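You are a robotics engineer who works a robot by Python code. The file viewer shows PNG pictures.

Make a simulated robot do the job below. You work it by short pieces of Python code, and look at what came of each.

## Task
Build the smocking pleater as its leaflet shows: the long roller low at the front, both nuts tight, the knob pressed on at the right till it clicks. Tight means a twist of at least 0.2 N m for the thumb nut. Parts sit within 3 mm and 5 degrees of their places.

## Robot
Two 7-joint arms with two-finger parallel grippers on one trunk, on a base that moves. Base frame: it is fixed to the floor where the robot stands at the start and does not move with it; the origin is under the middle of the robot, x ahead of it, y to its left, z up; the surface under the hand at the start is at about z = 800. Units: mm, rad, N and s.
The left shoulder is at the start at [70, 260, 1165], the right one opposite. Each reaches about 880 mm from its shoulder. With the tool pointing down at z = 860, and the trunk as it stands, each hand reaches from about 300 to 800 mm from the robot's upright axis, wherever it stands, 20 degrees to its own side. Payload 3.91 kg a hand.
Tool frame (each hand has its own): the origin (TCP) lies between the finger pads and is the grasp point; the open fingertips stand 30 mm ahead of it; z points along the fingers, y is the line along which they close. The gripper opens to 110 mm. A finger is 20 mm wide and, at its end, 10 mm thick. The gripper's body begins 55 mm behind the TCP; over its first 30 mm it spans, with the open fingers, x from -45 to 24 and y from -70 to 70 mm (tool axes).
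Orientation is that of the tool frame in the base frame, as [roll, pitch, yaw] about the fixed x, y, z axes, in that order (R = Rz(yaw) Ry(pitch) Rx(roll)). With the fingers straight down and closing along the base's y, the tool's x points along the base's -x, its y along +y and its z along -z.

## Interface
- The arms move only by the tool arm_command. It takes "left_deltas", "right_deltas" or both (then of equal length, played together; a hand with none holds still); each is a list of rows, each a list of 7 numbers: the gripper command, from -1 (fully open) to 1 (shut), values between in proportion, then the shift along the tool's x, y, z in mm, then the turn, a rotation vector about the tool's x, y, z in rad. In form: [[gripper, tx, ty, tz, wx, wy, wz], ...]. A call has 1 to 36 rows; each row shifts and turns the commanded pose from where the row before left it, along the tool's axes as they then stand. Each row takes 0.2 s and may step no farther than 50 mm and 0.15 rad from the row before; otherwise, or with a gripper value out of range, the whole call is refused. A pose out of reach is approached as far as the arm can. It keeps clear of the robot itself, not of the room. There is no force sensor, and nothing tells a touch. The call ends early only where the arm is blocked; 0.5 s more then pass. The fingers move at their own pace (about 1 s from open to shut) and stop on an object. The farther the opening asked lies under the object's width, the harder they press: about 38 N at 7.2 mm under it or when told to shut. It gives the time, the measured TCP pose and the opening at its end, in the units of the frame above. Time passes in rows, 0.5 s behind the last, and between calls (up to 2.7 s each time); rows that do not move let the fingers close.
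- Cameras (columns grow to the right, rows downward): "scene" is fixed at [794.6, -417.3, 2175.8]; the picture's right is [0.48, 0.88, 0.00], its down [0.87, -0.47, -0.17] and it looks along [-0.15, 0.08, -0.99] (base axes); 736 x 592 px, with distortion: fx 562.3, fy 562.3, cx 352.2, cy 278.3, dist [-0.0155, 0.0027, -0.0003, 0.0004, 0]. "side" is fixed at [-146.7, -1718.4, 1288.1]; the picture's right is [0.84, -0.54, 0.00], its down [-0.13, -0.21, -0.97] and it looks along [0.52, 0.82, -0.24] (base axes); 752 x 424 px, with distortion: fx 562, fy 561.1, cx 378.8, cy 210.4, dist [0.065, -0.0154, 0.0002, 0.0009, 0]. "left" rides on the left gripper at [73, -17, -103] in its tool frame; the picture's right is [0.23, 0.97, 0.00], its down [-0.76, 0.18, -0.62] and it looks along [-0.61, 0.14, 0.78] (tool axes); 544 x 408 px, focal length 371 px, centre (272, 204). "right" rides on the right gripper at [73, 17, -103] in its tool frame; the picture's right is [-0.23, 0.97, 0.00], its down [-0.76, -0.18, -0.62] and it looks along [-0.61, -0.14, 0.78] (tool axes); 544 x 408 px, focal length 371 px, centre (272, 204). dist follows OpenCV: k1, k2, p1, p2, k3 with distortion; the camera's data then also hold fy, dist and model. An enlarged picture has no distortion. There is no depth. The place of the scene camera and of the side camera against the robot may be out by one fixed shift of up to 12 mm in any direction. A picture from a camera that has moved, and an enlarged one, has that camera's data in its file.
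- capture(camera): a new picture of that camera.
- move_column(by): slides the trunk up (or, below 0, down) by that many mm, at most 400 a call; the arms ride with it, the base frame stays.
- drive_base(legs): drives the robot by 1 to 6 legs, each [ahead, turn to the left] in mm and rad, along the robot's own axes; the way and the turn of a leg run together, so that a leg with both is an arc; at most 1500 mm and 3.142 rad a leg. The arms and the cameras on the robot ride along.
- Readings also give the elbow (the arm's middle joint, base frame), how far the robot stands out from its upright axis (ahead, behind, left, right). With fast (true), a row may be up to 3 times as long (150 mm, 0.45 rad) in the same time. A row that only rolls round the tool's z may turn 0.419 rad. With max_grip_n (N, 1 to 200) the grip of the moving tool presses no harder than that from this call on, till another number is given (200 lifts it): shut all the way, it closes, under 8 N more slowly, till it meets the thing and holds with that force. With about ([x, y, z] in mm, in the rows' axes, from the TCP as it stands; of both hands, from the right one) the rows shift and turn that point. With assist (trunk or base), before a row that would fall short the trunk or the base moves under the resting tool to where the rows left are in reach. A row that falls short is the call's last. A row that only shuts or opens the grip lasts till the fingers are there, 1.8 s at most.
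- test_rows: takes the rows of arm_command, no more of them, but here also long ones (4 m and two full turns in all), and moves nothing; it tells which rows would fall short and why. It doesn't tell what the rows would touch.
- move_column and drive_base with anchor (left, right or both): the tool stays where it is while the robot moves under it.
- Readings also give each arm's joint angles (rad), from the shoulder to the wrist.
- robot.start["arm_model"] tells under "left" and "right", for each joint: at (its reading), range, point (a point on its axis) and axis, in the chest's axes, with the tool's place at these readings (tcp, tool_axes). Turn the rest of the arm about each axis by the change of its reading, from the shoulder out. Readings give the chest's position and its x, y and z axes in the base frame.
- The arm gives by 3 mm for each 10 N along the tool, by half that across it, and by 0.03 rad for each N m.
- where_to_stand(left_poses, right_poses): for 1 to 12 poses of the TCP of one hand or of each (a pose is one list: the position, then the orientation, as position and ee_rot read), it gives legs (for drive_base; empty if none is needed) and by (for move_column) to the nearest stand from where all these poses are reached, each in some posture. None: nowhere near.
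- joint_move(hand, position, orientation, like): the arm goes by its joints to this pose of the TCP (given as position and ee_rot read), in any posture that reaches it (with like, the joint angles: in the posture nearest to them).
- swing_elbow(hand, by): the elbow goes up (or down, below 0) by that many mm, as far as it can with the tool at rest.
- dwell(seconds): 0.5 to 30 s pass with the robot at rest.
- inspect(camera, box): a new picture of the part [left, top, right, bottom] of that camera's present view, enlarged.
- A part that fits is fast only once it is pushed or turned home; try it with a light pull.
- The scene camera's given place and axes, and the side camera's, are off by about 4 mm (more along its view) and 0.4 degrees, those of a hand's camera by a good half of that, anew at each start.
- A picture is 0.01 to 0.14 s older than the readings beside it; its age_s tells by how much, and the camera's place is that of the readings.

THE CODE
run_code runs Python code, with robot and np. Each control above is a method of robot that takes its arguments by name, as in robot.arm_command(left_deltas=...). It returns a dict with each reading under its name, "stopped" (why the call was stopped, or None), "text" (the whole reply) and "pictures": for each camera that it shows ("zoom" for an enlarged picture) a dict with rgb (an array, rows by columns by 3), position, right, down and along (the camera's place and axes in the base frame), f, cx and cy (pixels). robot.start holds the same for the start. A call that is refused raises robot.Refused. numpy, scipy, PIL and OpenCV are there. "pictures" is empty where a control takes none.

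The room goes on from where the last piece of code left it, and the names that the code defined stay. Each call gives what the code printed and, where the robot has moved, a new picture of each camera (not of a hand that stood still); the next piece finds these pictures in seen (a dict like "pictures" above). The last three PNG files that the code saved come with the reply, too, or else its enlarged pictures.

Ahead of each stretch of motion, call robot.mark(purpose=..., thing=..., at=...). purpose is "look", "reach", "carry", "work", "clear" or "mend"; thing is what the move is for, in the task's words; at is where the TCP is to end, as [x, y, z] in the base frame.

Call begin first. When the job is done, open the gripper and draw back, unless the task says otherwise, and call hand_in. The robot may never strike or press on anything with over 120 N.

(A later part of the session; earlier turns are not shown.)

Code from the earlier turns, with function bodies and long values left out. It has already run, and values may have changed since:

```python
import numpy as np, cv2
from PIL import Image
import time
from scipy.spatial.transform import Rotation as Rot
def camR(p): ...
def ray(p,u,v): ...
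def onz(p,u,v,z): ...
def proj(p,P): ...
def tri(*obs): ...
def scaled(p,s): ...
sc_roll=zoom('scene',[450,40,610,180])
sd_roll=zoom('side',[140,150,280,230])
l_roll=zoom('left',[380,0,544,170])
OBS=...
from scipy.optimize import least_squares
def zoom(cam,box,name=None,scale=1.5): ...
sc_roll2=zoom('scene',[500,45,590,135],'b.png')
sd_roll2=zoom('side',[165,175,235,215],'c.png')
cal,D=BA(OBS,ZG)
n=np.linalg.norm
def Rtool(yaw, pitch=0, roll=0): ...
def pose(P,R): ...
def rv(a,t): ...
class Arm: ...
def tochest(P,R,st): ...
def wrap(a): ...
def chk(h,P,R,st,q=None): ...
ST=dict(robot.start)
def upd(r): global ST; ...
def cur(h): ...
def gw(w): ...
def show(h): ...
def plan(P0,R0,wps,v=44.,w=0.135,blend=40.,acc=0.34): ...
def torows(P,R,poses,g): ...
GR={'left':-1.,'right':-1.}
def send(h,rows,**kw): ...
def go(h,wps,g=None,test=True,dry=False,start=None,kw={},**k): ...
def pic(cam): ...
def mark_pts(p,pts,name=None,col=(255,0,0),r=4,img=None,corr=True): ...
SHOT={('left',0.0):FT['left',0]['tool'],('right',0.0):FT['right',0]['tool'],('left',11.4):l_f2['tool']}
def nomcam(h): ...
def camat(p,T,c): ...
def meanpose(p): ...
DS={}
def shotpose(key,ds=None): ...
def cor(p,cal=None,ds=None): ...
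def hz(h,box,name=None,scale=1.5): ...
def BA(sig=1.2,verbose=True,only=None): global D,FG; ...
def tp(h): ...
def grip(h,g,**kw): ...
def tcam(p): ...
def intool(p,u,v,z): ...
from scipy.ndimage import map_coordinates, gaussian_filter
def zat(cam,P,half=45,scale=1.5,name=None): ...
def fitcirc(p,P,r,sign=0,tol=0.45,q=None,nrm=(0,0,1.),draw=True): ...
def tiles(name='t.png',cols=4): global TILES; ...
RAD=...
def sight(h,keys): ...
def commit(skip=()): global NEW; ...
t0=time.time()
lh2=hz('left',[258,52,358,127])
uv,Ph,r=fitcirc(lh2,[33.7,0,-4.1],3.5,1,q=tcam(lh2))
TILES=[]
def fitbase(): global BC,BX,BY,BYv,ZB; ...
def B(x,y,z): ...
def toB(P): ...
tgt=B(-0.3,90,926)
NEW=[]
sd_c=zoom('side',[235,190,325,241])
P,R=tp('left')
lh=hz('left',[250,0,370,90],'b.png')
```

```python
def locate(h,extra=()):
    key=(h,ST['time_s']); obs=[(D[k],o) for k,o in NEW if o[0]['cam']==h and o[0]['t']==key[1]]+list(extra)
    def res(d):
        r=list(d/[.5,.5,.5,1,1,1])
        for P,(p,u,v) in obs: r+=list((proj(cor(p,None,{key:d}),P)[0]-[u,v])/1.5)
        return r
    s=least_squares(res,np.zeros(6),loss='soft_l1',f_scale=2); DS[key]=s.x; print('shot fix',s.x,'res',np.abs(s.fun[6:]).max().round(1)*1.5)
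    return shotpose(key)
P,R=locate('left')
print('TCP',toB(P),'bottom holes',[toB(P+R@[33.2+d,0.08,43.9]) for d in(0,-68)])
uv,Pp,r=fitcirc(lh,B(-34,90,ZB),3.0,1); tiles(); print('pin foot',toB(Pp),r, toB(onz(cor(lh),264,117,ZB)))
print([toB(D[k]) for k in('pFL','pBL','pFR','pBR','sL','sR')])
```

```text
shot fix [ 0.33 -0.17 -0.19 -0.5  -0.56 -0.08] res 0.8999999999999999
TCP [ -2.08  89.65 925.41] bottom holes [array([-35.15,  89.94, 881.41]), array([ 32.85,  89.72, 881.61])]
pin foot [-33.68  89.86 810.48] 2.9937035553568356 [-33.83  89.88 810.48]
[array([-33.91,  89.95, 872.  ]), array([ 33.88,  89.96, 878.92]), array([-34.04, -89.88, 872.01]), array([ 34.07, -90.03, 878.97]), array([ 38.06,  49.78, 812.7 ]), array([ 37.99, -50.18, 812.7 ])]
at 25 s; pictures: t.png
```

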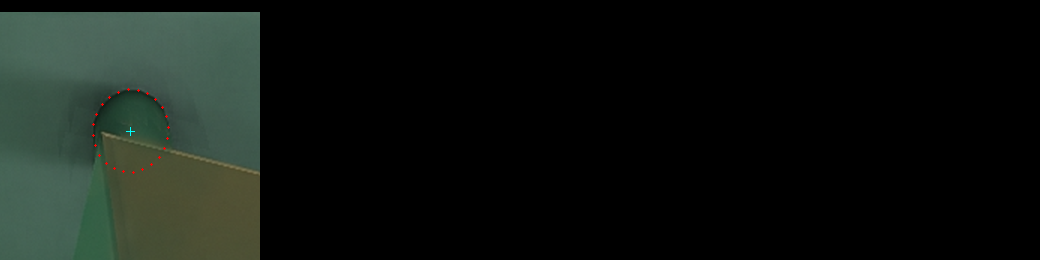

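```python
commit()
P,R=tp('left')
go('left',[(B(-0.75,89.8,923),Rtool(BY)),(B(-0.75,89.8,911),Rtool(BY))],start=(P,R),v=6,blend=1)
lh2=hz('left',[258,52,358,127]); uv,Ph,r=fitcirc(lh2,[33.7,0,-4.1],3.5,1,q=tcam(lh2)); print('hole in tool',Ph,r)
sight('left',['sL','sR','nut2']); tiles(); P,R=locate('left'); print(toB(P))
sd_c=zoom('side',[235,190,325,241],'a.png')
```

```text
left t 25.5 P [ 440.4 -206.5  910.4] yaw 8.46 z-axis [   -3.    -4. -1000.] w 15.6 q [1.881, 0.014, -1.934, 1.974, -1.117, 0.154, -2.616] el [466.7, 11.7, 1272.5] base [32.0, -220.7, -0.002] chest z 1165.8
  off by [-0.66 -0.4  -0.6 ] [-4.1  3.4  3.7] rows 3
hole in tool [33.63 -0.04 -4.1 ] 3.5501757159282055
left sL shift [-0.37 -0.51  0.  ] r 3.95
left sR shift [-0.42 -0.19  0.  ] r 3.96
left nut2 shift [-0.34 -0.83  0.  ] r 3.35
shot fix [ 0.11  0.48  0.53  0.09 -0.08 -0.29] res 0.75
[  0.05  89.45 911.14]
at 26 s; pictures: scene, left, side, t.png, a.png
```

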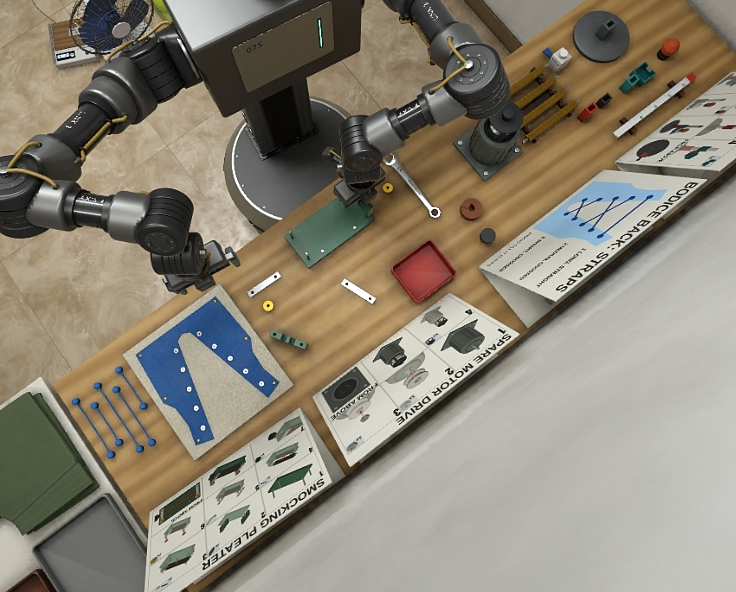

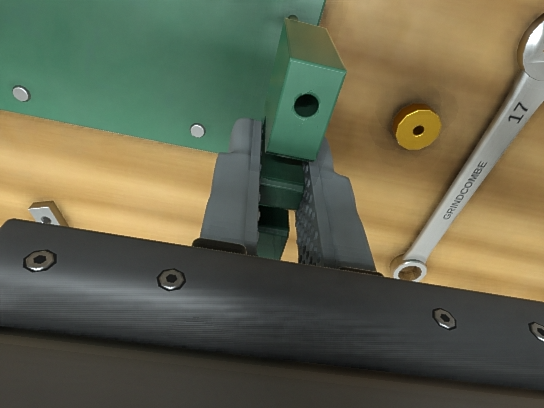

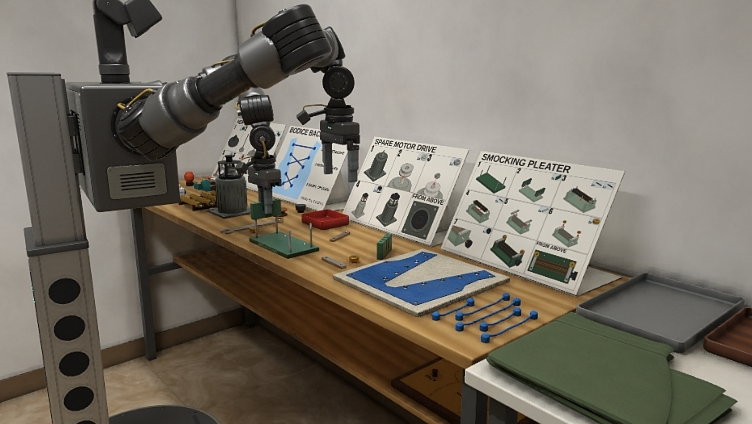

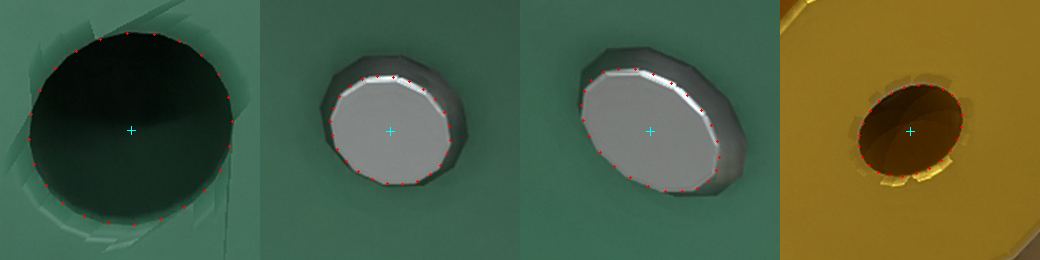

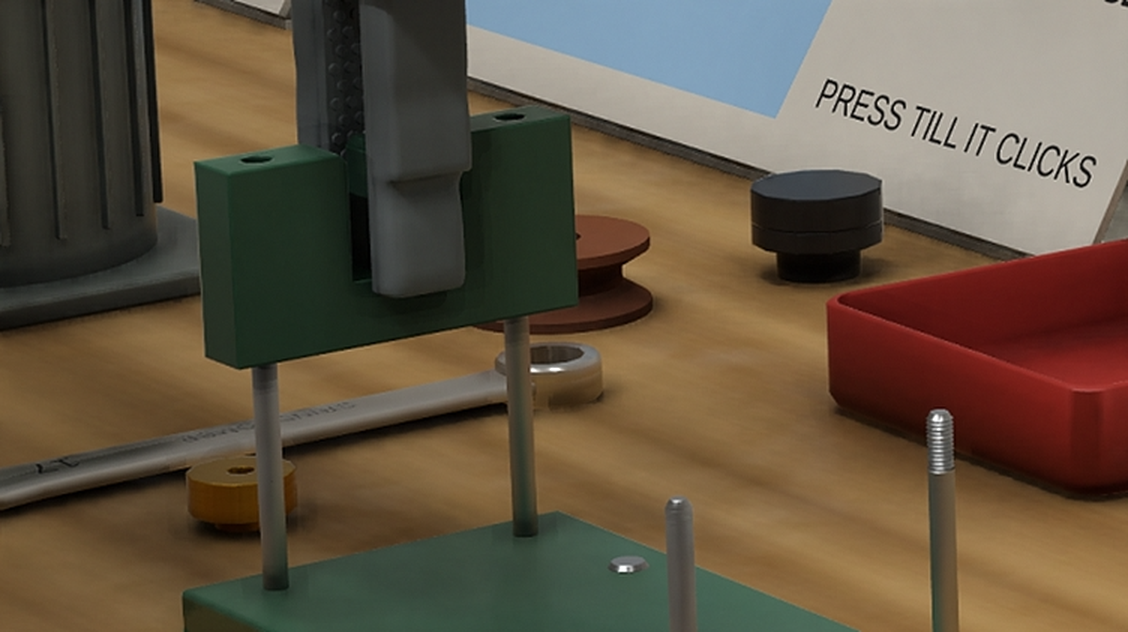

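```python
commit()
go('left',[(B(-0.35,89.9,853.4),Rtool(BY))],start=tp('left'),v=14)
lh2=hz('left',[258,52,358,127],'b.png')
sight('left',['sL']); tiles(); P,R=locate('left'); print(toB(P))
sd_c=zoom('side',[235,205,325,256],'a.png')
```

```text
left t 27.2 P [ 441.1 -205.6  854.5] yaw 8.57 z-axis [   -0.     1. -1000.] w 15.6 q [1.768, -0.016, -2.009, 1.925, -1.093, 0.038, -2.648] el [475.6, 2.1, 1228.5] base [32.0, -220.7, -0.002] chest z 1165.9
  off by [-0.35  0.35  1.1 ] [0.6 0.1 5.7] rows 6
left sL shift [-0.11  0.21  0.  ] r 3.96
shot fix [ 0.06 -0.2   0.05 -0.04 -0.02 -0.03] res 0.15000000000000002
[  0.22  89.53 854.03]
at 27 s; pictures: scene, left, side, b.png, t.png, a.png
```

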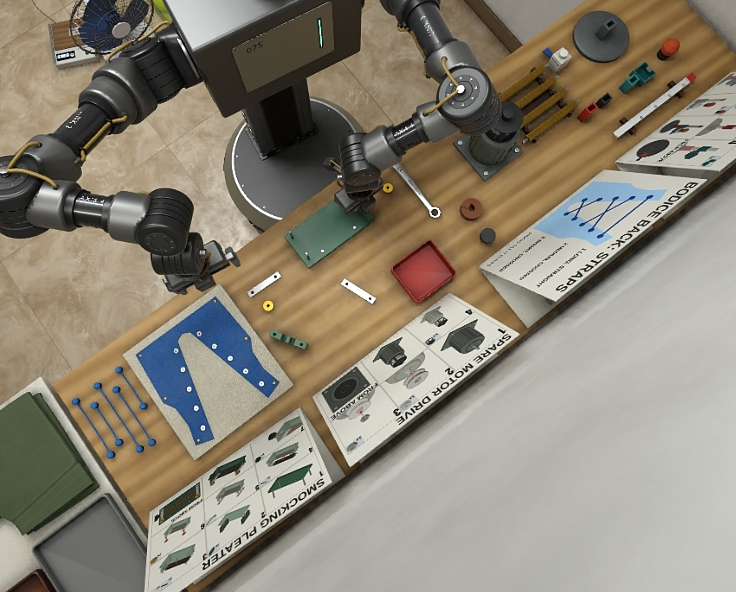

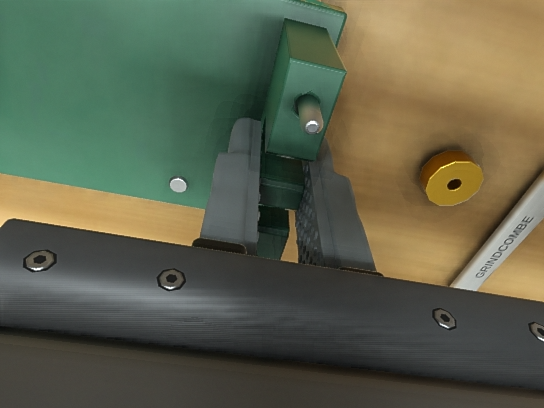

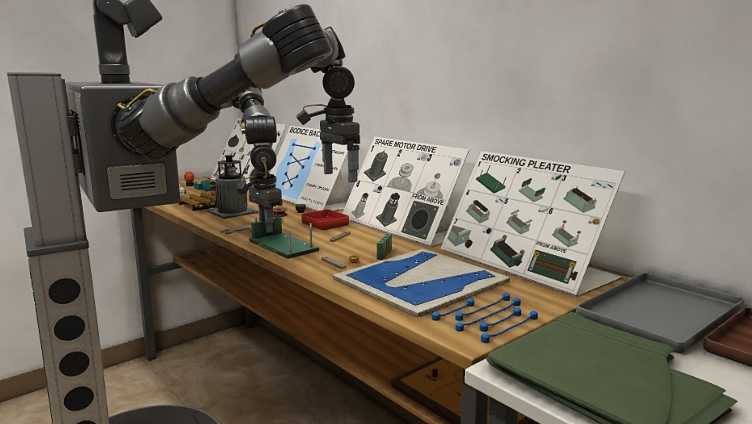

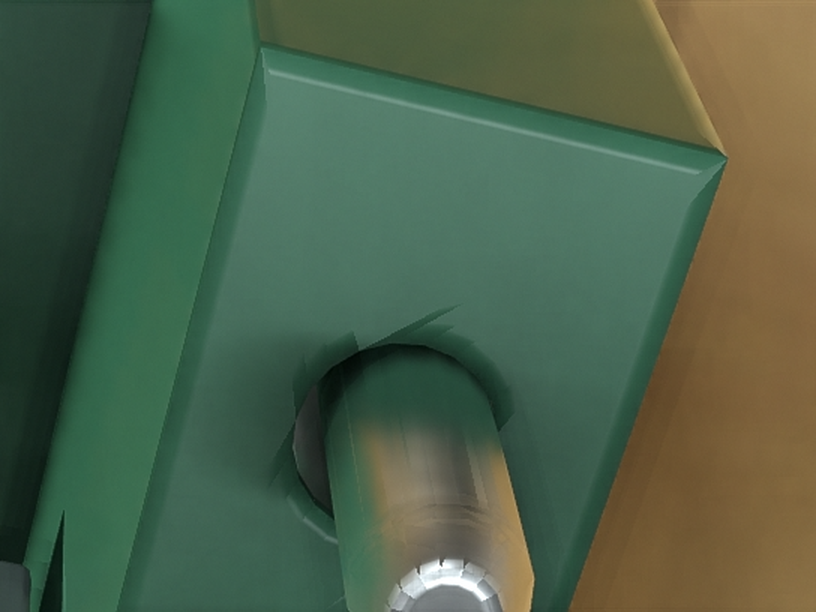

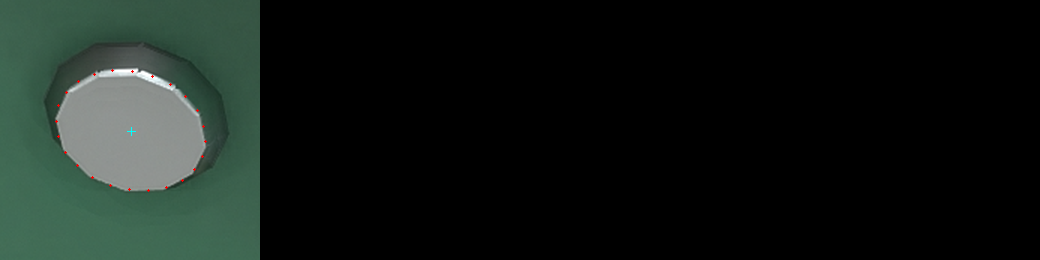

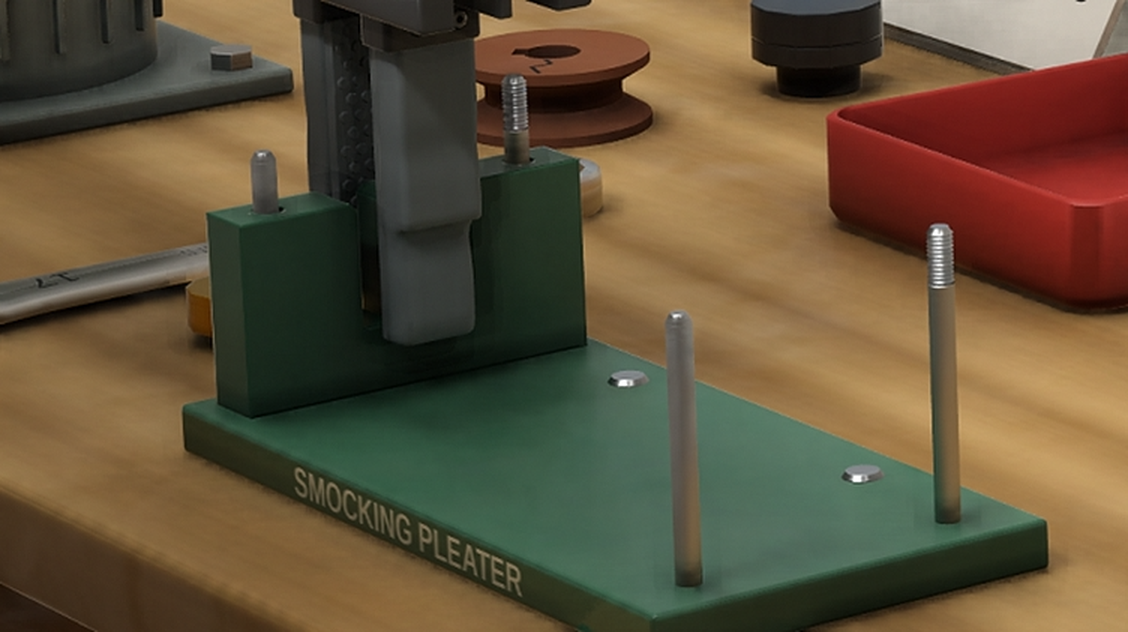

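```python
commit()
zr=D['r1R'][2]; q=cor(sc_roll2)
RL=[onz(q,u,v,zr) for u,v in[(581,194),(684,309),(787,425),(891,542)]]
print('left ends',RL,[toB(p) for p in RL]); print('r1R',toB(D['r1R']),toB(D['r2R']),'r4R',toB(onz(cor(sc_roll),504,647,zr)))
im=sc_roll2['rgb'].copy(); im2=l_roll['rgb'].copy(); im3=sd_roll2['rgb'].copy()
def circ(c,r,e1,e2,N=40): return [c+r*(np.cos(a)*e1+np.sin(a)*e2) for a in np.linspace(0,2*np.pi,N,endpoint=False)]
ax=RL[0]-D['r1R']; Lr=n(ax); ax/=Lr; print('length',Lr,np.degrees(np.arctan2(-ax[0],ax[1])))
e1=np.cross(ax,[0,0,1]); ez=np.array([0,0,1.])
pts=[]
for i in range(4):
    c=D['r1R']+ax*Lr/2+e1*42*i
    for s in(-80,80): pts+=circ(c+s*ax,10.5,e1,ez)
    for s in(-Lr/2,Lr/2): pts+=circ(c+s*ax,4,e1,ez,16)
mark_pts(sc_roll2,pts,'a.png',r=1); mark_pts(l_roll,pts,'b.png',r=1); mark_pts(sd_roll2,pts,'c.png',r=1);
```

```text
left ends [array([347.7 , 416.91, 820.63]), array([389.4 , 423.17, 820.63]), array([431.02, 429.23, 820.63]), array([472.7 , 435.32, 820.63])] [array([ -3.83, 719.76, 820.63]), array([ 38.33, 719.98, 820.63]), array([ 80.4 , 720.01, 820.63]), array([122.52, 720.06, 820.63])]
r1R [ -4.36 525.52 820.63] [ 37.57 525.67 820.64] r4R [121.54 526.29 820.63]
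length 194.2410940958315 8.085028409145663
at 27 s; pictures: a.png, b.png, c.png
```

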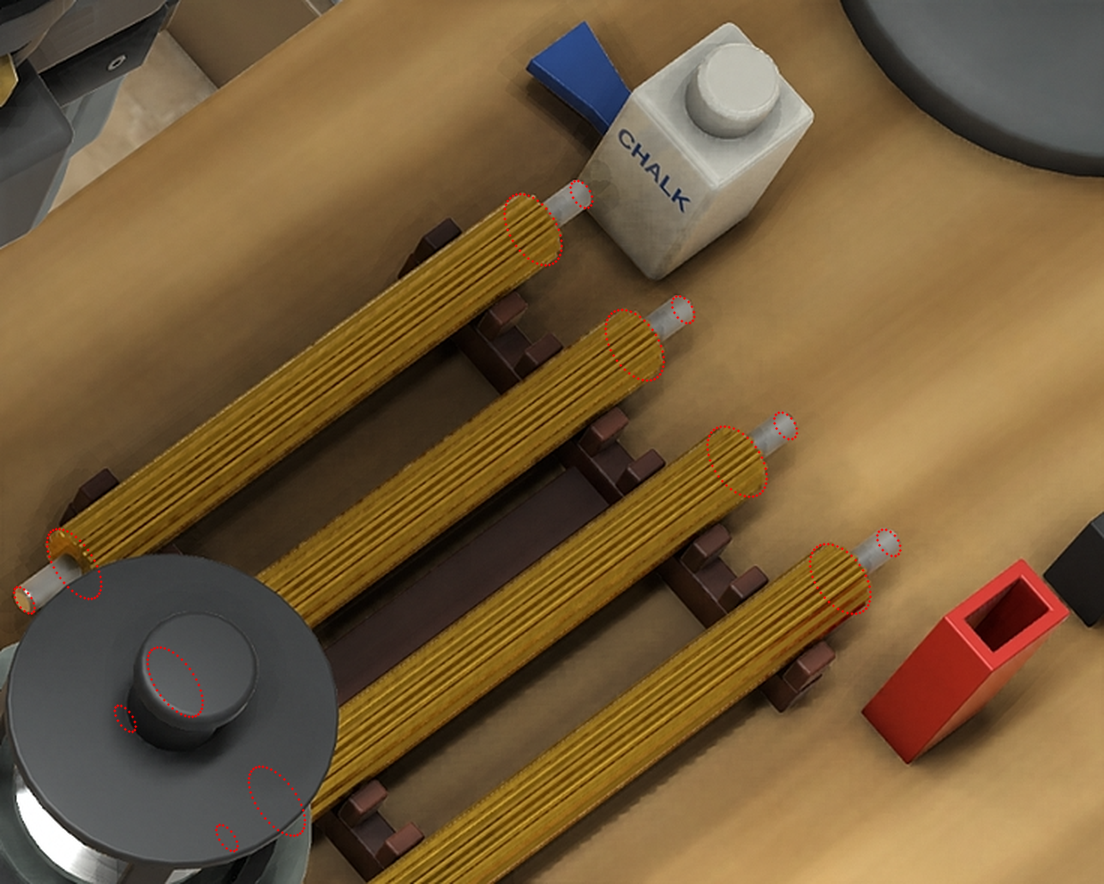

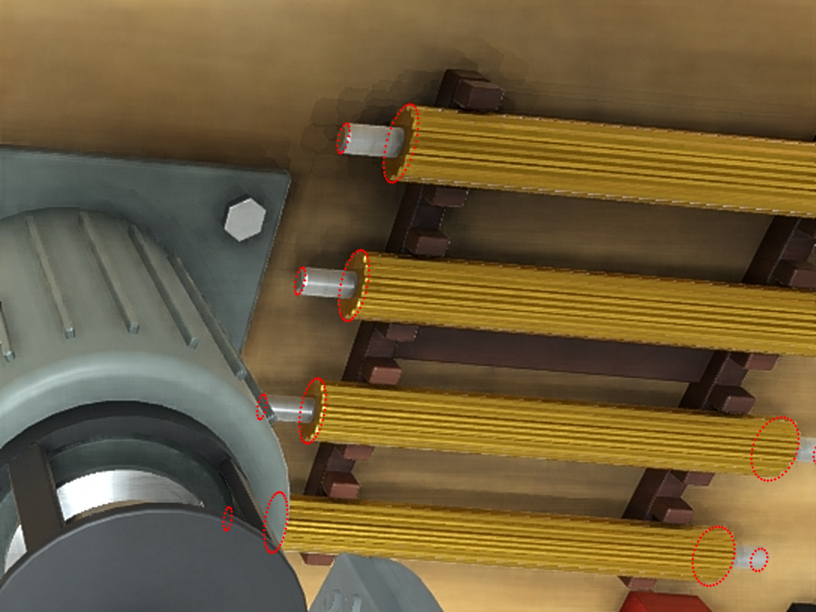

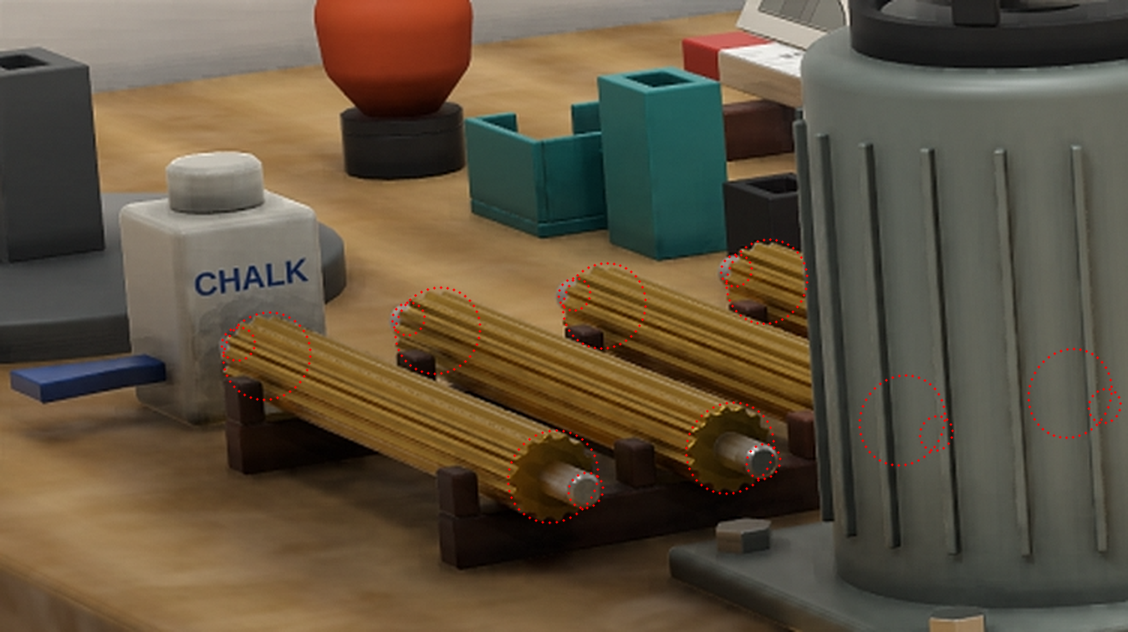

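```python
def stand():
    x,y,h=ST['robot x, y, heading']; return (x,y,h,ST['chest position'][2])
def Rroll(th):  # closing across the rollers; th>0: fingertips lean to the back (+x of the base)
    return rv(BYv,-np.radians(th))@Rtool(BY+90)
print(Rroll(40)[:,2])
q0=ST['left_joint angles']
for nm,c,th in [('backlow',B(10.3,0,832),0),('frontlow',B(-10.3,0,834),40),('frontlow up',B(-10.3,0,890),40),('frontlow30',B(-10.3,0,834),30),('backlow-',B(10.3,0,834),-40),('backlow- up',B(10.3,0,890),-40),
                ('r1',B(-4,622.7,821),0),('r3',B(80,622.7,821),0),('r4',B(122,622.7,821),0),('r4up',B(122,622.7,900),0),('front',B(-80,600,900),0),('front2',B(-80,400,910),0),('front3',B(-60,200,910),0),('over',B(60,450,1020),0)]:
    R=Rroll(th); P=c-25.5*R[:,2]
    q,ep,er,el=chk('left',P,R,stand(),q0); print(nm,P,q,round(ep,1),round(er,3),el.round(0))
print('motor',toB((D['mFL']+D['mBR'])/2))
print(tri((cor(sc_roll),414,463),(cor(sd_roll),706,43)))
a=zoom('side',[200,130,325,200],'a.png'); b=zoom('side',[280,85,405,185],'b.png')
```

```text
[ 0.64  0.09 -0.77]
backlow [ 464.88 -293.39  857.5 ] [ 1.65 -0.2  -1.84  1.56 -1.28  0.08 -1.23] 0.0 0.0 [ 466.  -67. 1188.]
frontlow [ 428.27 -298.69  853.53] [ 1.72 -0.38 -2.02  1.91 -1.45 -0.48 -0.67] 35.6 0.147 [ 441. -128. 1202.]
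frontlow up [ 428.27 -298.69  909.53] [ 1.9  -0.38 -1.93  2.   -1.45 -0.33 -0.62] 33.2 0.13 [ 428. -129. 1265.]
frontlow30 [ 431.87 -298.17  856.08] [ 1.71 -0.38 -1.96  1.86 -1.45 -0.36 -0.73] 14.4 0.058 [ 441. -129. 1201.]
backlow- [ 481.1  -291.04  853.53] [ 1.58 -0.38 -2.22  0.78 -1.31  1.14 -1.89] 0.0 0.0 [ 444. -125. 1151.]
backlow- up [ 481.1  -291.04  909.53] [ 1.68 -0.36 -2.12  0.83 -1.44  1.14 -1.94] 0.0 0.0 [ 447. -119. 1187.]
r1 [361.45 320.83 846.5 ] [ 2.06  1.5  -2.3   2.04 -1.34 -0.08 -2.48] 0.0 0.0 [ 156.  415. 1170.]
r3 [444.58 332.87 846.5 ] [ 1.96  1.27 -2.3   1.76 -1.2   0.04 -2.54] 0.0 0.0 [ 234.  394. 1197.]
r4 [486.14 338.89 846.5 ] [ 1.91  1.16 -2.29  1.6  -1.16  0.12 -2.58] 0.0 0.0 [ 271.  378. 1203.]
r4up [486.14 338.89 925.5 ] [ 2.11  1.18 -2.27  1.63 -1.36  0.18 -2.59] 0.0 0.0 [ 257.  380. 1234.]
front [289.49 287.46 925.5 ] [ 2.43  1.42 -2.55  2.4  -1.45  0.   -2.07] 55.1 0.042 [ 170.  411. 1204.]
front2 [318.16  89.53 935.5 ] [ 2.28  0.75 -2.55  2.49 -0.9   0.09 -1.51] 46.8 0.099 [ 337.  285. 1335.]
front3 [ 366.63 -105.54  935.5 ] [ 1.93  0.22 -1.85  2.45 -1.18  0.07 -0.8 ] 0.0 0.0 [ 458.   94. 1288.]
over [ 449.55  159.09 1045.5 ] [ 2.34  0.96 -2.1   2.17 -1.45  0.41 -1.88] 0.0 0.0 [ 284.  335. 1320.]
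motor [ 75.27 454.43 811.18]
(array([ 463.67,  164.14, 1000.23]), [0.65, 0.65])
at 27 s; pictures: a.png, b.png
```

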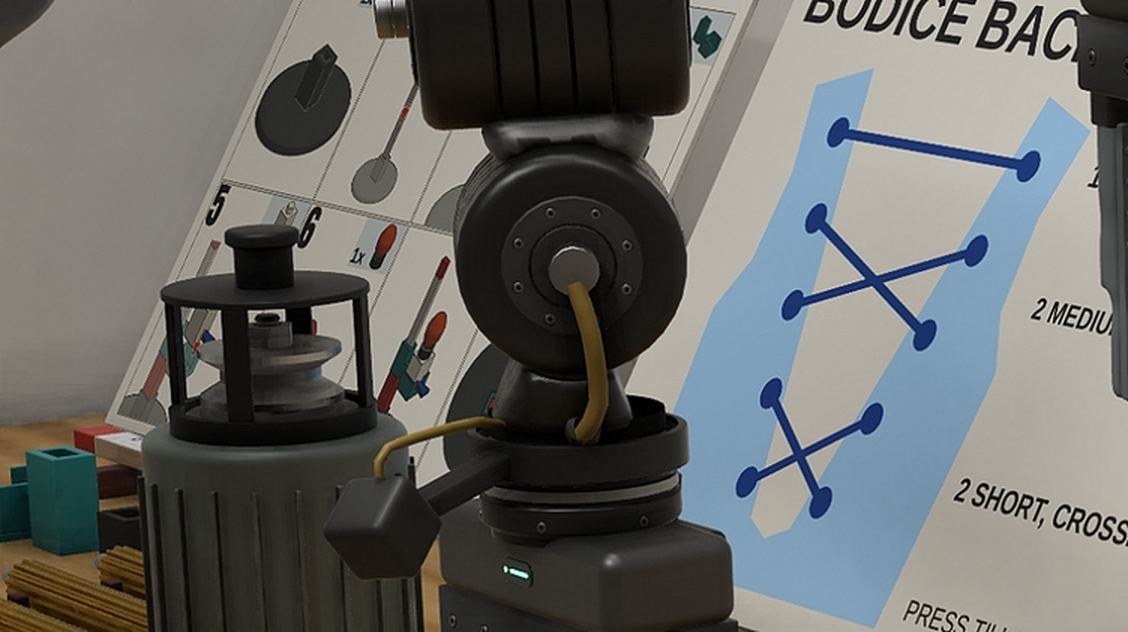

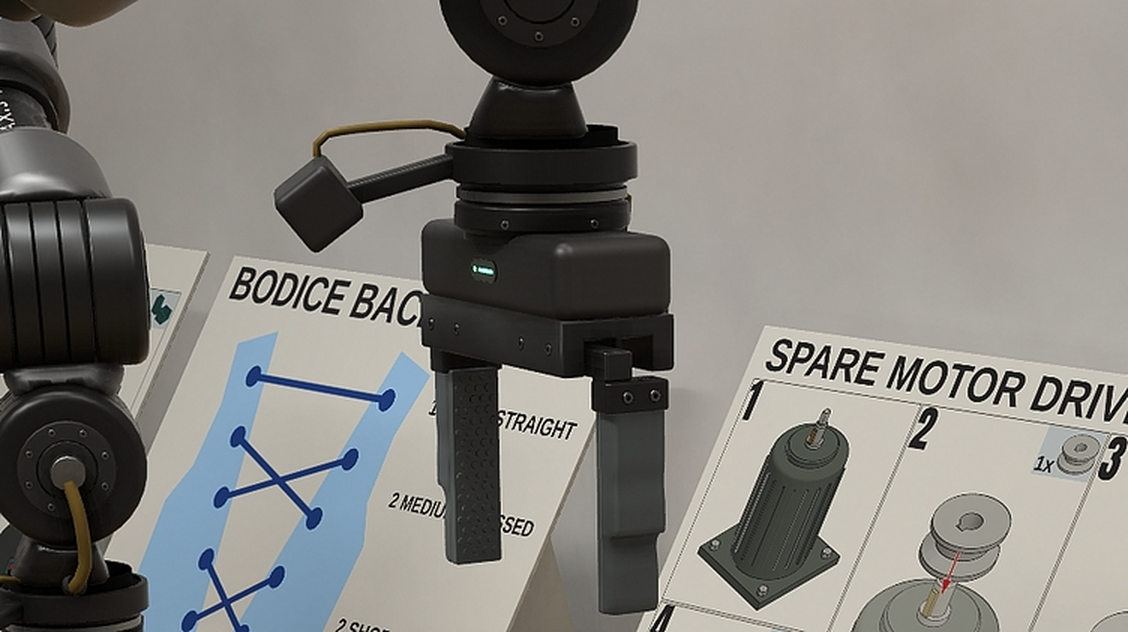

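```python
rng=np.random.default_rng(0)
def chkm(h,P,R,st,q0,N=6):
    best=None
    for i in range(N):
        q=np.array(q0)+(rng.normal(0,0.35,7) if i else 0)
        o=chk(h,P,R,st,q)
        if best is None or o[1]+300*o[2]<best[1]+300*best[2]-1e-3: best=o
        if best[1]<0.2: break
    return best
x,y,h,_=stand()
for zc in (1166,1230,1290):
    print(zc)
    for nm,c,th in [('backlow',B(10.3,0,832),0),('fl40',B(-10.3,0,834),40),('fl30',B(-10.3,0,834),30),('fl25',B(-10.3,0,834),25),('bl-40',B(10.3,0,834),-40),('bl-40up',B(10.3,0,890),-40),('bl-30',B(10.3,0,834),-30),
                ('r1',B(-4,622.7,821),0),('r1up',B(-4,622.7,1000),0),('r4',B(122,622.7,821),0),('r4up',B(122,622.7,1020),0),('over',B(60,450,1025),0),('over2',B(40,300,1025),0)]:
        R=Rroll(th); P=c-25.5*R[:,2]
        q,ep,er,el=chkm('left',P,R,(x,y,h,zc),q0); print('  ',nm,q,round(ep,1),round(er,3),el.round(0))
```

```text
1166
   backlow [ 1.65 -0.2  -1.84  1.56 -1.28  0.08 -1.23] 0.0 0.0 [ 466.  -67. 1188.]
   fl40 [ 1.72 -0.38 -2.02  1.91 -1.45 -0.48 -0.67] 35.6 0.147 [ 441. -128. 1202.]
   fl30 [ 1.71 -0.38 -1.96  1.86 -1.45 -0.36 -0.73] 14.4 0.058 [ 441. -129. 1201.]
   fl25 [ 1.7  -0.38 -1.92  1.82 -1.45 -0.3  -0.77] 4.3 0.017 [ 441. -129. 1198.]
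   bl-40 [ 1.58 -0.38 -2.22  0.78 -1.31  1.14 -1.89] 0.0 0.0 [ 444. -125. 1151.]
   bl-40up [ 1.68 -0.36 -2.12  0.83 -1.44  1.14 -1.94] 0.0 0.0 [ 447. -119. 1187.]
   bl-30 [ 1.58 -0.25 -1.91  1.03 -1.35  0.7  -1.72] 0.0 0.0 [ 461.  -84. 1157.]
   r1 [ 2.06  1.5  -2.3   2.04 -1.34 -0.08 -2.48] 0.0 0.0 [ 156.  415. 1170.]
   r1up [ 2.61  1.22 -2.55  2.09 -1.45  0.28 -2.27] 71.3 0.008 [ 199.  389. 1279.]
   r4 [ 1.91  1.16 -2.29  1.6  -1.16  0.12 -2.58] 0.0 0.0 [ 271.  378. 1203.]
   r4up [ 2.51  1.04 -2.55  1.6  -1.45  0.42 -2.62] 1.5 0.003 [ 246.  356. 1318.]
   over [ 2.36  0.96 -2.11  2.16 -1.45  0.43 -1.89] 0.0 0.0 [ 283.  334. 1325.]
   over2 [ 2.2   0.62 -1.87  2.24 -1.32  0.44 -1.4 ] 0.0 0.0 [ 371.  235. 1350.]
1230
   backlow [ 1.52 -0.22 -1.92  1.47 -1.23 -0.01 -1.3 ] 0.0 0.0 [ 464.  -72. 1202.]
   fl40 [ 1.5  -0.38 -2.1   1.75 -1.45 -0.65 -0.76] 33.9 0.143 [ 441. -127. 1189.]
   fl30 [ 1.51 -0.38 -2.03  1.73 -1.45 -0.52 -0.81] 13.6 0.057 [ 441. -128. 1196.]
   fl25 [ 1.51 -0.38 -2.    1.7  -1.45 -0.45 -0.85] 4.0 0.017 [ 441. -128. 1196.]
   bl-40 [ 1.52 -0.38 -2.43  0.83 -0.87  1.18 -1.59] 0.0 0.0 [ 444. -121. 1188.]
   bl-40up [ 1.57 -0.38 -2.24  0.79 -1.27  1.14 -1.86] 0.0 0.0 [ 444. -125. 1212.]
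   bl-30 [ 1.46 -0.3  -2.    0.88 -1.31  0.67 -1.81] 0.0 0.0 [ 451. -101. 1177.]
   r1 [ 1.82  1.44 -2.33  1.95 -1.07 -0.16 -2.53] 0.0 0.0 [ 179.  411. 1227.]
   r1up [ 2.51  1.34 -2.55  2.07 -1.45  0.14 -2.36] 42.3 0.011 [ 184.  404. 1297.]
   r4 [ 1.73  1.12 -2.3   1.53 -0.99  0.09 -2.59] 0.0 0.0 [ 289.  370. 1238.]
   r4up [ 2.31  1.13 -2.39  1.64 -1.42  0.28 -2.6 ] 0.0 0.0 [ 251.  373. 1334.]
   over [ 2.19  0.99 -2.11  2.2  -1.37  0.26 -1.85] 0.0 0.0 [ 299.  341. 1351.]
   over2 [ 2.07  0.61 -1.93  2.27 -1.26  0.26 -1.37] 0.0 0.0 [ 395.  232. 1376.]
1290
   backlow [ 1.4  -0.24 -1.98  1.35 -1.18 -0.08 -1.39] 0.0 0.0 [ 455.  -79. 1216.]
   fl40 [ 1.27 -0.38 -2.14  1.55 -1.45 -0.83 -0.89] 27.7 0.111 [ 423. -126. 1173.]
   fl30 [ 1.31 -0.38 -2.07  1.56 -1.45 -0.67 -0.92] 8.6 0.037 [ 428. -127. 1189.]
   fl25 [ 1.32 -0.38 -2.04  1.54 -1.44 -0.59 -0.96] 0.0 0.0 [ 429. -128. 1193.]
   bl-40 [ 1.41 -0.38 -2.55  0.79 -0.64  1.15 -1.46] 6.8 0.022 [ 438. -118. 1210.]
   bl-40up [ 1.51 -0.38 -2.44  0.84 -0.83  1.18 -1.56] 0.0 0.0 [ 444. -121. 1247.]
   bl-30 [ 1.36 -0.38 -2.22  0.72 -1.16  0.78 -1.82] 0.0 0.0 [ 433. -125. 1201.]
   r1 [ 1.6   1.34 -2.35  1.85 -0.84 -0.18 -2.57] 0.0 0.0 [ 210.  403. 1271.]
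   r1up [-0.34  1.69  0.22  2.1  -1.41  0.04 -2.43] 0.0 0.0 [ 149.  414. 1330.]
   r4 [ 1.55  1.06 -2.3   1.42 -0.84  0.09 -2.6 ] 0.0 0.0 [ 307.  358. 1266.]
   r4up [ 2.1   1.18 -2.27  1.63 -1.35  0.18 -2.59] 0.0 0.0 [ 257.  380. 1356.]
   over [ 2.05  0.99 -2.16  2.19 -1.28  0.11 -1.86] 0.0 0.0 [ 314.  341. 1381.]
   over2 [ 1.93  0.59 -2.    2.26 -1.22  0.1  -1.38] 0.0 0.0 [ 415.  227. 1395.]
at 27 s; pictures: none, as the robot has not moved
```

```python
P,R=tp('left')
wps=[(P+[0,0,75],R),(B(40,290,1050),Rtool(BY+50)),(B(80,626,1055),Rtool(BY+90)),(B(80,626,895),Rtool(BY+90))]
rows=go('left',wps,g=gw(31),dry=True,start=(P,R),blend=55)
robot.mark(purpose='clear',thing='left end frame',at=[float(v) for v in P+[0,0,70]])
grip('left',gw(31))
robot.mark(purpose='reach',thing='long roller',at=[float(v) for v in B(80,626,895)])
go('left',wps,start=(P,R),blend=55)
l_r3=hz('left',[0,0,544,408],scale=2)
def rollpts(c,ax,L=(-97,97),R_=10.25):
    e1=np.cross(ax,[0,0,1]); e1/=n(e1); e2=np.cross(e1,ax); pts=[]
    for s in(-80,80): pts+=circ(c+s*ax,R_,e1,e2)
    for s in L: pts+=circ(c+s*ax,4,e1,e2,16)
    return pts
mark_pts(l_r3,sum([rollpts(B(-4.1+42.1*i,622.8,820.6),BYv) for i in range(4)],[]),'a.png',r=1);
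```

```text
22 rows left hand would fall short: row 17 (row 17: joint 3, 5 at its end (1 is at the shoulder); short by 37.0 mm and 0.087 rad; another posture of the arm reaches the last pose; with assist the robot looks for a place from which the rows are in reach)
left t 27.9 P [ 440.8 -205.5  854.3] yaw 8.11 z-axis [   -2.     2. -1000.] w 30.8 q [1.768, -0.017, -2.009, 1.925, -1.091, 0.038, -2.655] el [475.6, 2.1, 1228.5] base [32.0, -220.7, -0.002] chest z 1165.8
left t 31.8 P [ 447.   291.3 1047.5] yaw 93.37 z-axis [   -2.    -6. -1000.] w 30.8 q [2.632, 1.101, -2.538, 1.888, -1.475, 0.403, -2.485] el [219.7, 367.5, 1318.1] base [32.0, -220.7, -0.002] chest z 1166.1
  off by [  2.89 -44.83 152.5 ] [ -6.2   2.  -85.1] rows 22
at 32 s; pictures: scene, left, side, a.png
```

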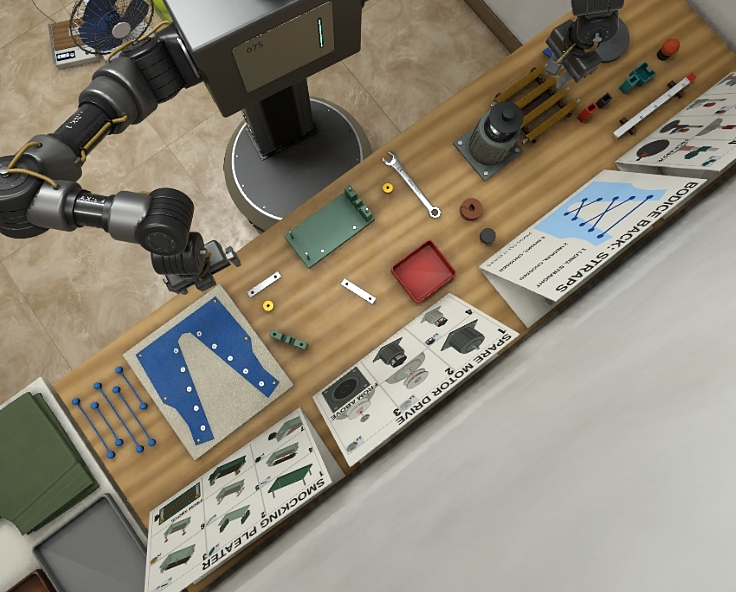

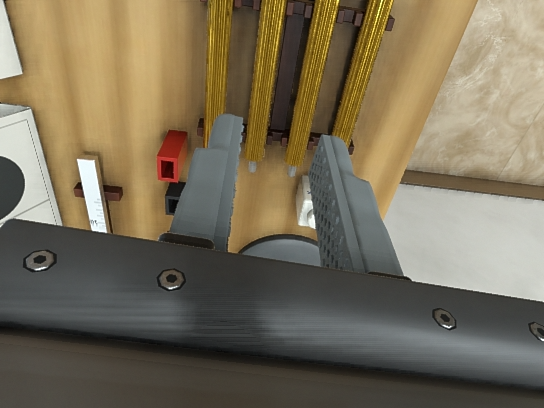

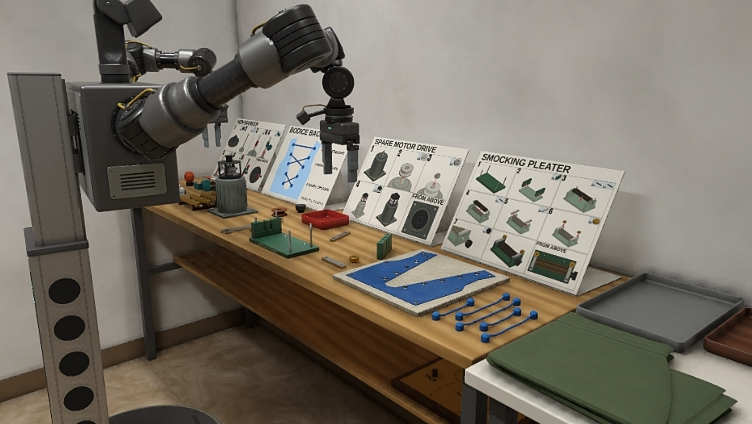

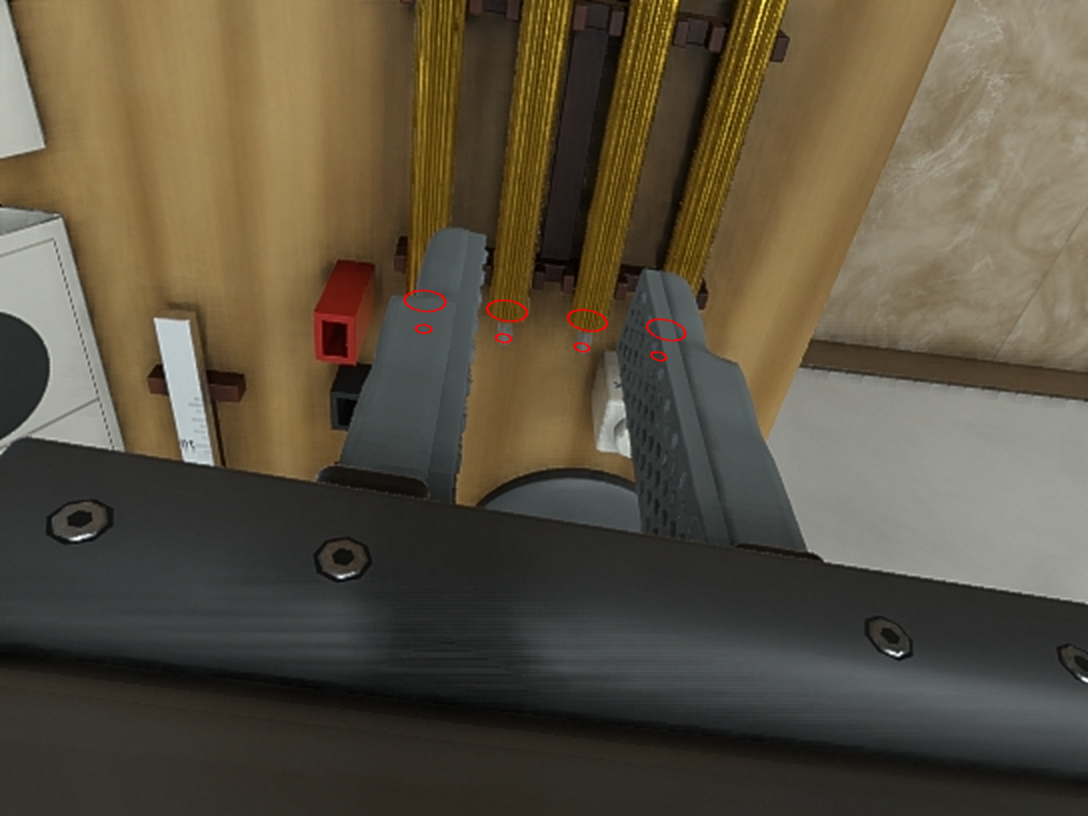

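```python
def go(h,wps,g=None,dry=False,start=None,kw={},test=True,**k):
    P,R=start or tp(h); g=GR[h] if g is None else g
    rows=torows(P,R,plan(P,R,wps,**k),g)
    if dry or test:
        t=robot.test_rows(**{h+'_deltas':rows[:36]})['text']
        if dry: print(len(rows),'rows',t); return rows
        if 'every row is in reach' not in t: raise RuntimeError(t)
    r=send(h,rows,**kw); show(h); print('  off by',cur(h)[0]-np.array(wps[-1][0]),(Rot.from_matrix(cur(h)[1]@wps[-1][1].T).as_rotvec()*1000).round(1),'rows',len(rows)); return r
go('left',[(B(80,626,965),Rtool(BY+90)),(B(80,626,895),Rtool(BY+90))],blend=35)
l_r3=hz('left',[90,0,454,273],scale=2)
mark_pts(l_r3,sum([rollpts(B(-4.1+42.1*i,622.8,820.6),BYv) for i in range(4)],[]),'a.png',r=1);
```

```text
left t 33.9 P [444.9 337.4 894.4] yaw 98.24 z-axis [   -0.     7. -1000.] w 30.8 q [2.22, 1.269, -2.456, 1.789, -1.283, 0.115, -2.534] el [224.0, 394.4, 1224.3] base [32.0, -220.7, -0.002] chest z 1164.2
  off by [ 0.79  1.27 -0.6 ] [ 7.   0.4 -0.1] rows 7
at 34 s; pictures: scene, left, side, a.png
```

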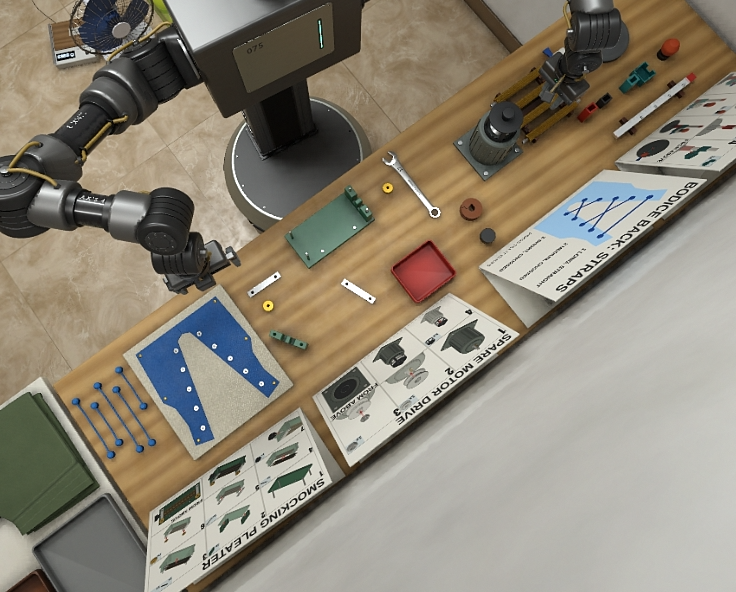

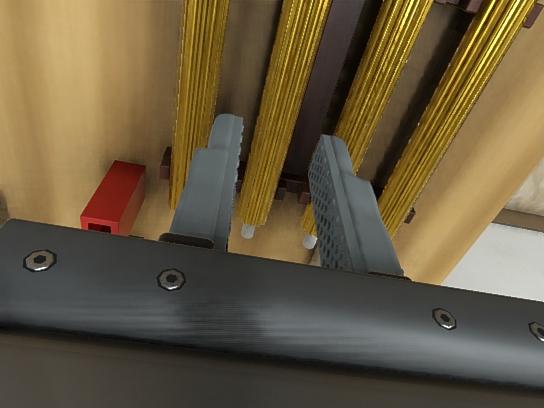

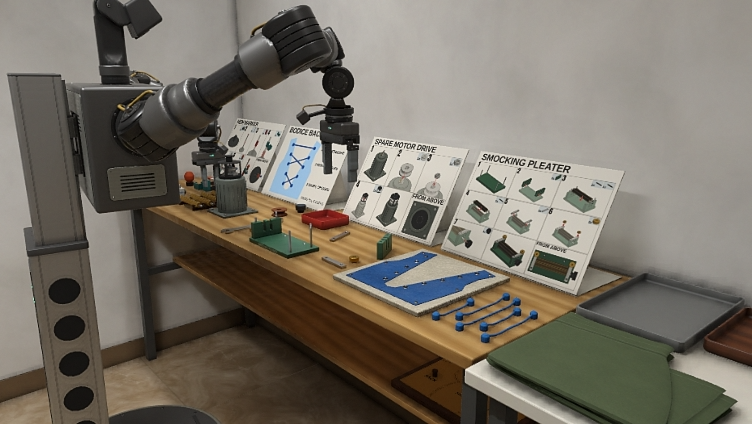

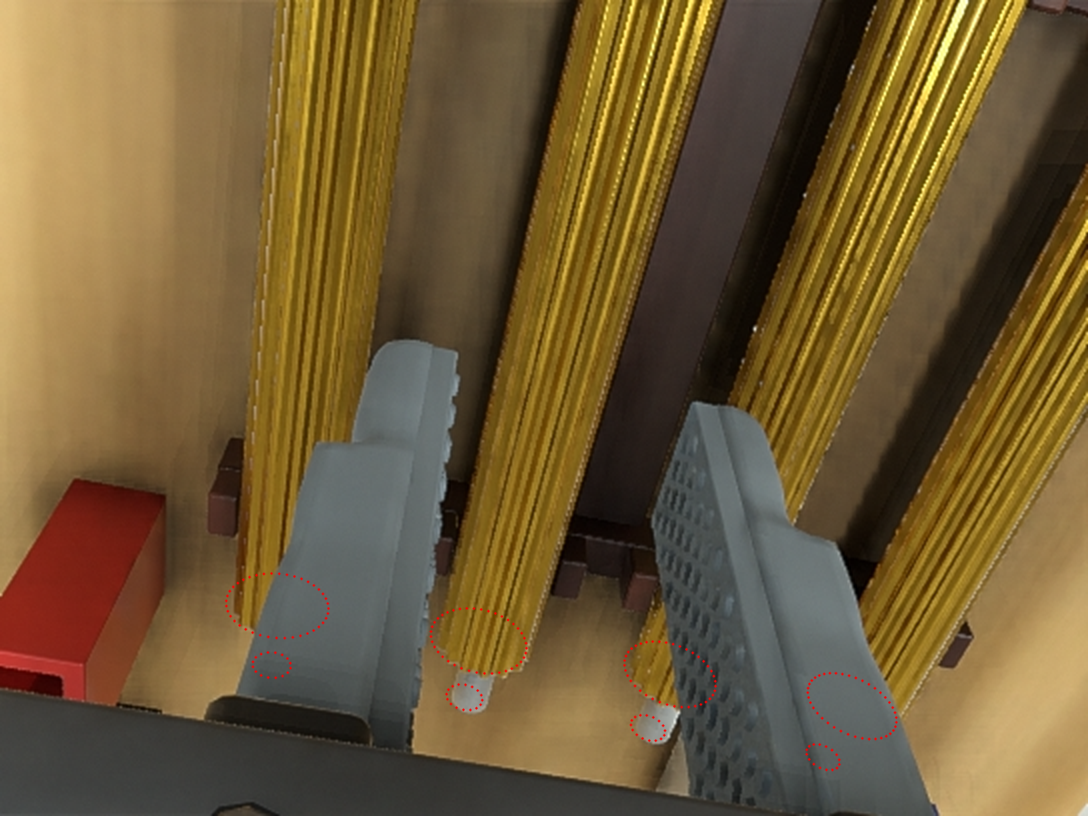

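```python
F1=(D['f1a']+D['f1b'])/2; d=D['f1b']-D['f1a']; Y1=np.degrees(np.arctan2(d[1],d[0])); print(F1,Y1)
def trial(h,poses,start=None):
    P,R=start or tp(h); rows=torows(P,R,[(np.array(a,float),b,0) for a,b in poses],GR[h])
    return robot.test_rows(**{h+'_deltas':rows})['text']
for off,pre in ((0,[]),(90,[]),(180,[([560,-550,1000],Rtool(110))])):
    print(off,trial('right',pre+[([F1[0],F1[1],895],Rtool(Y1+off)),([F1[0],F1[1],843],Rtool(Y1+off)),([F1[0],F1[1],930],Rtool(Y1+off)),(B(0,-90,930),Rtool(BY+off)),(B(0,-90,854),Rtool(BY+off)),(B(0,-90,930),Rtool(BY+off))]))
q0=ST['right_joint angles']
for P in (B(0,-90,930),B(0,-90,854)):
    out=[]
    for i in range(14):
        q,ep,er,el=chk('right',P,Rtool(BY),stand(),np.array(q0)+rng.normal(0,0.5,7))
        if ep<0.3: out.append((el[2].round(),q))
    for o in sorted(out,key=lambda a:a[0]): print(o)
```

```text
[ 654.32 -514.11  846.84] 40.25999730312668
0 right hand would fall short: row 4, 5, 6 (row 4: joint 5, 7 at its end (1 is at the shoulder); short by 13.0 mm and 0.035 rad; the last pose is in reach with the trunk moved by 100.0 mm; with assist the robot looks for a place from which the rows are in reach)
90 every row is in reach
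180 every row is in reach
(np.float64(1223.0), array([ 1.75,  0.45, -1.7 ,  2.13, -1.44,  0.11,  3.11]))
(np.float64(1223.0), array([ 1.75,  0.45, -1.7 ,  2.13, -1.45,  0.11,  3.11]))
(np.float64(1228.0), array([ 1.77,  0.45, -1.72,  2.13, -1.42,  0.11,  3.11]))
(np.float64(1253.0), array([ 1.84,  0.43, -1.84,  2.14, -1.31,  0.13,  3.12]))
(np.float64(1291.0), array([ 1.97,  0.39, -2.03,  2.15, -1.12,  0.15,  3.13]))
(np.float64(1312.0), array([ 2.03,  0.36, -2.13,  2.15, -1.02,  0.16, -3.14]))
(np.float64(1314.0), array([ 2.04,  0.35, -2.14,  2.15, -1.01,  0.16, -3.14]))
(np.float64(1326.0), array([ 2.08,  0.33, -2.21,  2.15, -0.94,  0.17, -3.13]))
(np.float64(1328.0), array([ 2.08,  0.32, -2.21,  2.15, -0.93,  0.17, -3.13]))
(np.float64(1328.0), array([ 2.08,  0.32, -2.22,  2.15, -0.93,  0.17, -3.13]))
(np.float64(1330.0), array([ 2.09,  0.32, -2.23,  2.15, -0.92,  0.17, -3.13]))
(np.float64(1339.0), array([ 2.12,  0.3 , -2.27,  2.16, -0.87,  0.18, -3.13]))
(np.float64(1385.0), array([ 2.26,  0.14, -2.55,  2.16, -0.54,  0.2 , -3.09]))
(np.float64(1385.0), array([ 2.26,  0.14, -2.55,  2.16, -0.54,  0.2 , -3.09]))
(np.float64(1171.0), array([ 1.61,  0.43, -1.8 ,  2.07, -1.36, -0.07,  3.05]))
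(np.float64(1177.0), array([ 1.63,  0.43, -1.83,  2.07, -1.34, -0.07,  3.05]))
(np.float64(1190.0), array([ 1.67,  0.41, -1.89,  2.07, -1.28, -0.05,  3.06]))
(np.float64(1209.0), array([ 1.73,  0.39, -1.99,  2.08, -1.19, -0.04,  3.07]))
(np.float64(1210.0), array([ 1.73,  0.39, -1.99,  2.08, -1.18, -0.04,  3.07]))
(np.float64(1215.0), array([ 1.75,  0.39, -2.02,  2.08, -1.16, -0.03,  3.07]))
(np.float64(1217.0), array([ 1.75,  0.38, -2.02,  2.08, -1.15, -0.03,  3.08]))
(np.float64(1223.0), array([ 1.77,  0.37, -2.06,  2.08, -1.12, -0.03,  3.08]))
(np.float64(1224.0), array([ 1.78,  0.37, -2.06,  2.08, -1.12, -0.03,  3.08]))
(np.float64(1227.0), array([ 1.79,  0.37, -2.08,  2.08, -1.1 , -0.03,  3.08]))
(np.float64(1228.0), array([ 1.79,  0.37, -2.08,  2.08, -1.1 , -0.02,  3.08]))
(np.float64(1234.0), array([ 1.81,  0.36, -2.11,  2.08, -1.07, -0.02,  3.09]))
(np.float64(1242.0), array([ 1.83,  0.34, -2.15,  2.09, -1.03, -0.01,  3.09]))
(np.float64(1266.0), array([ 1.9 ,  0.29, -2.27,  2.09, -0.9 ,  0.  ,  3.11]))
at 34 s; pictures: scene, side
```

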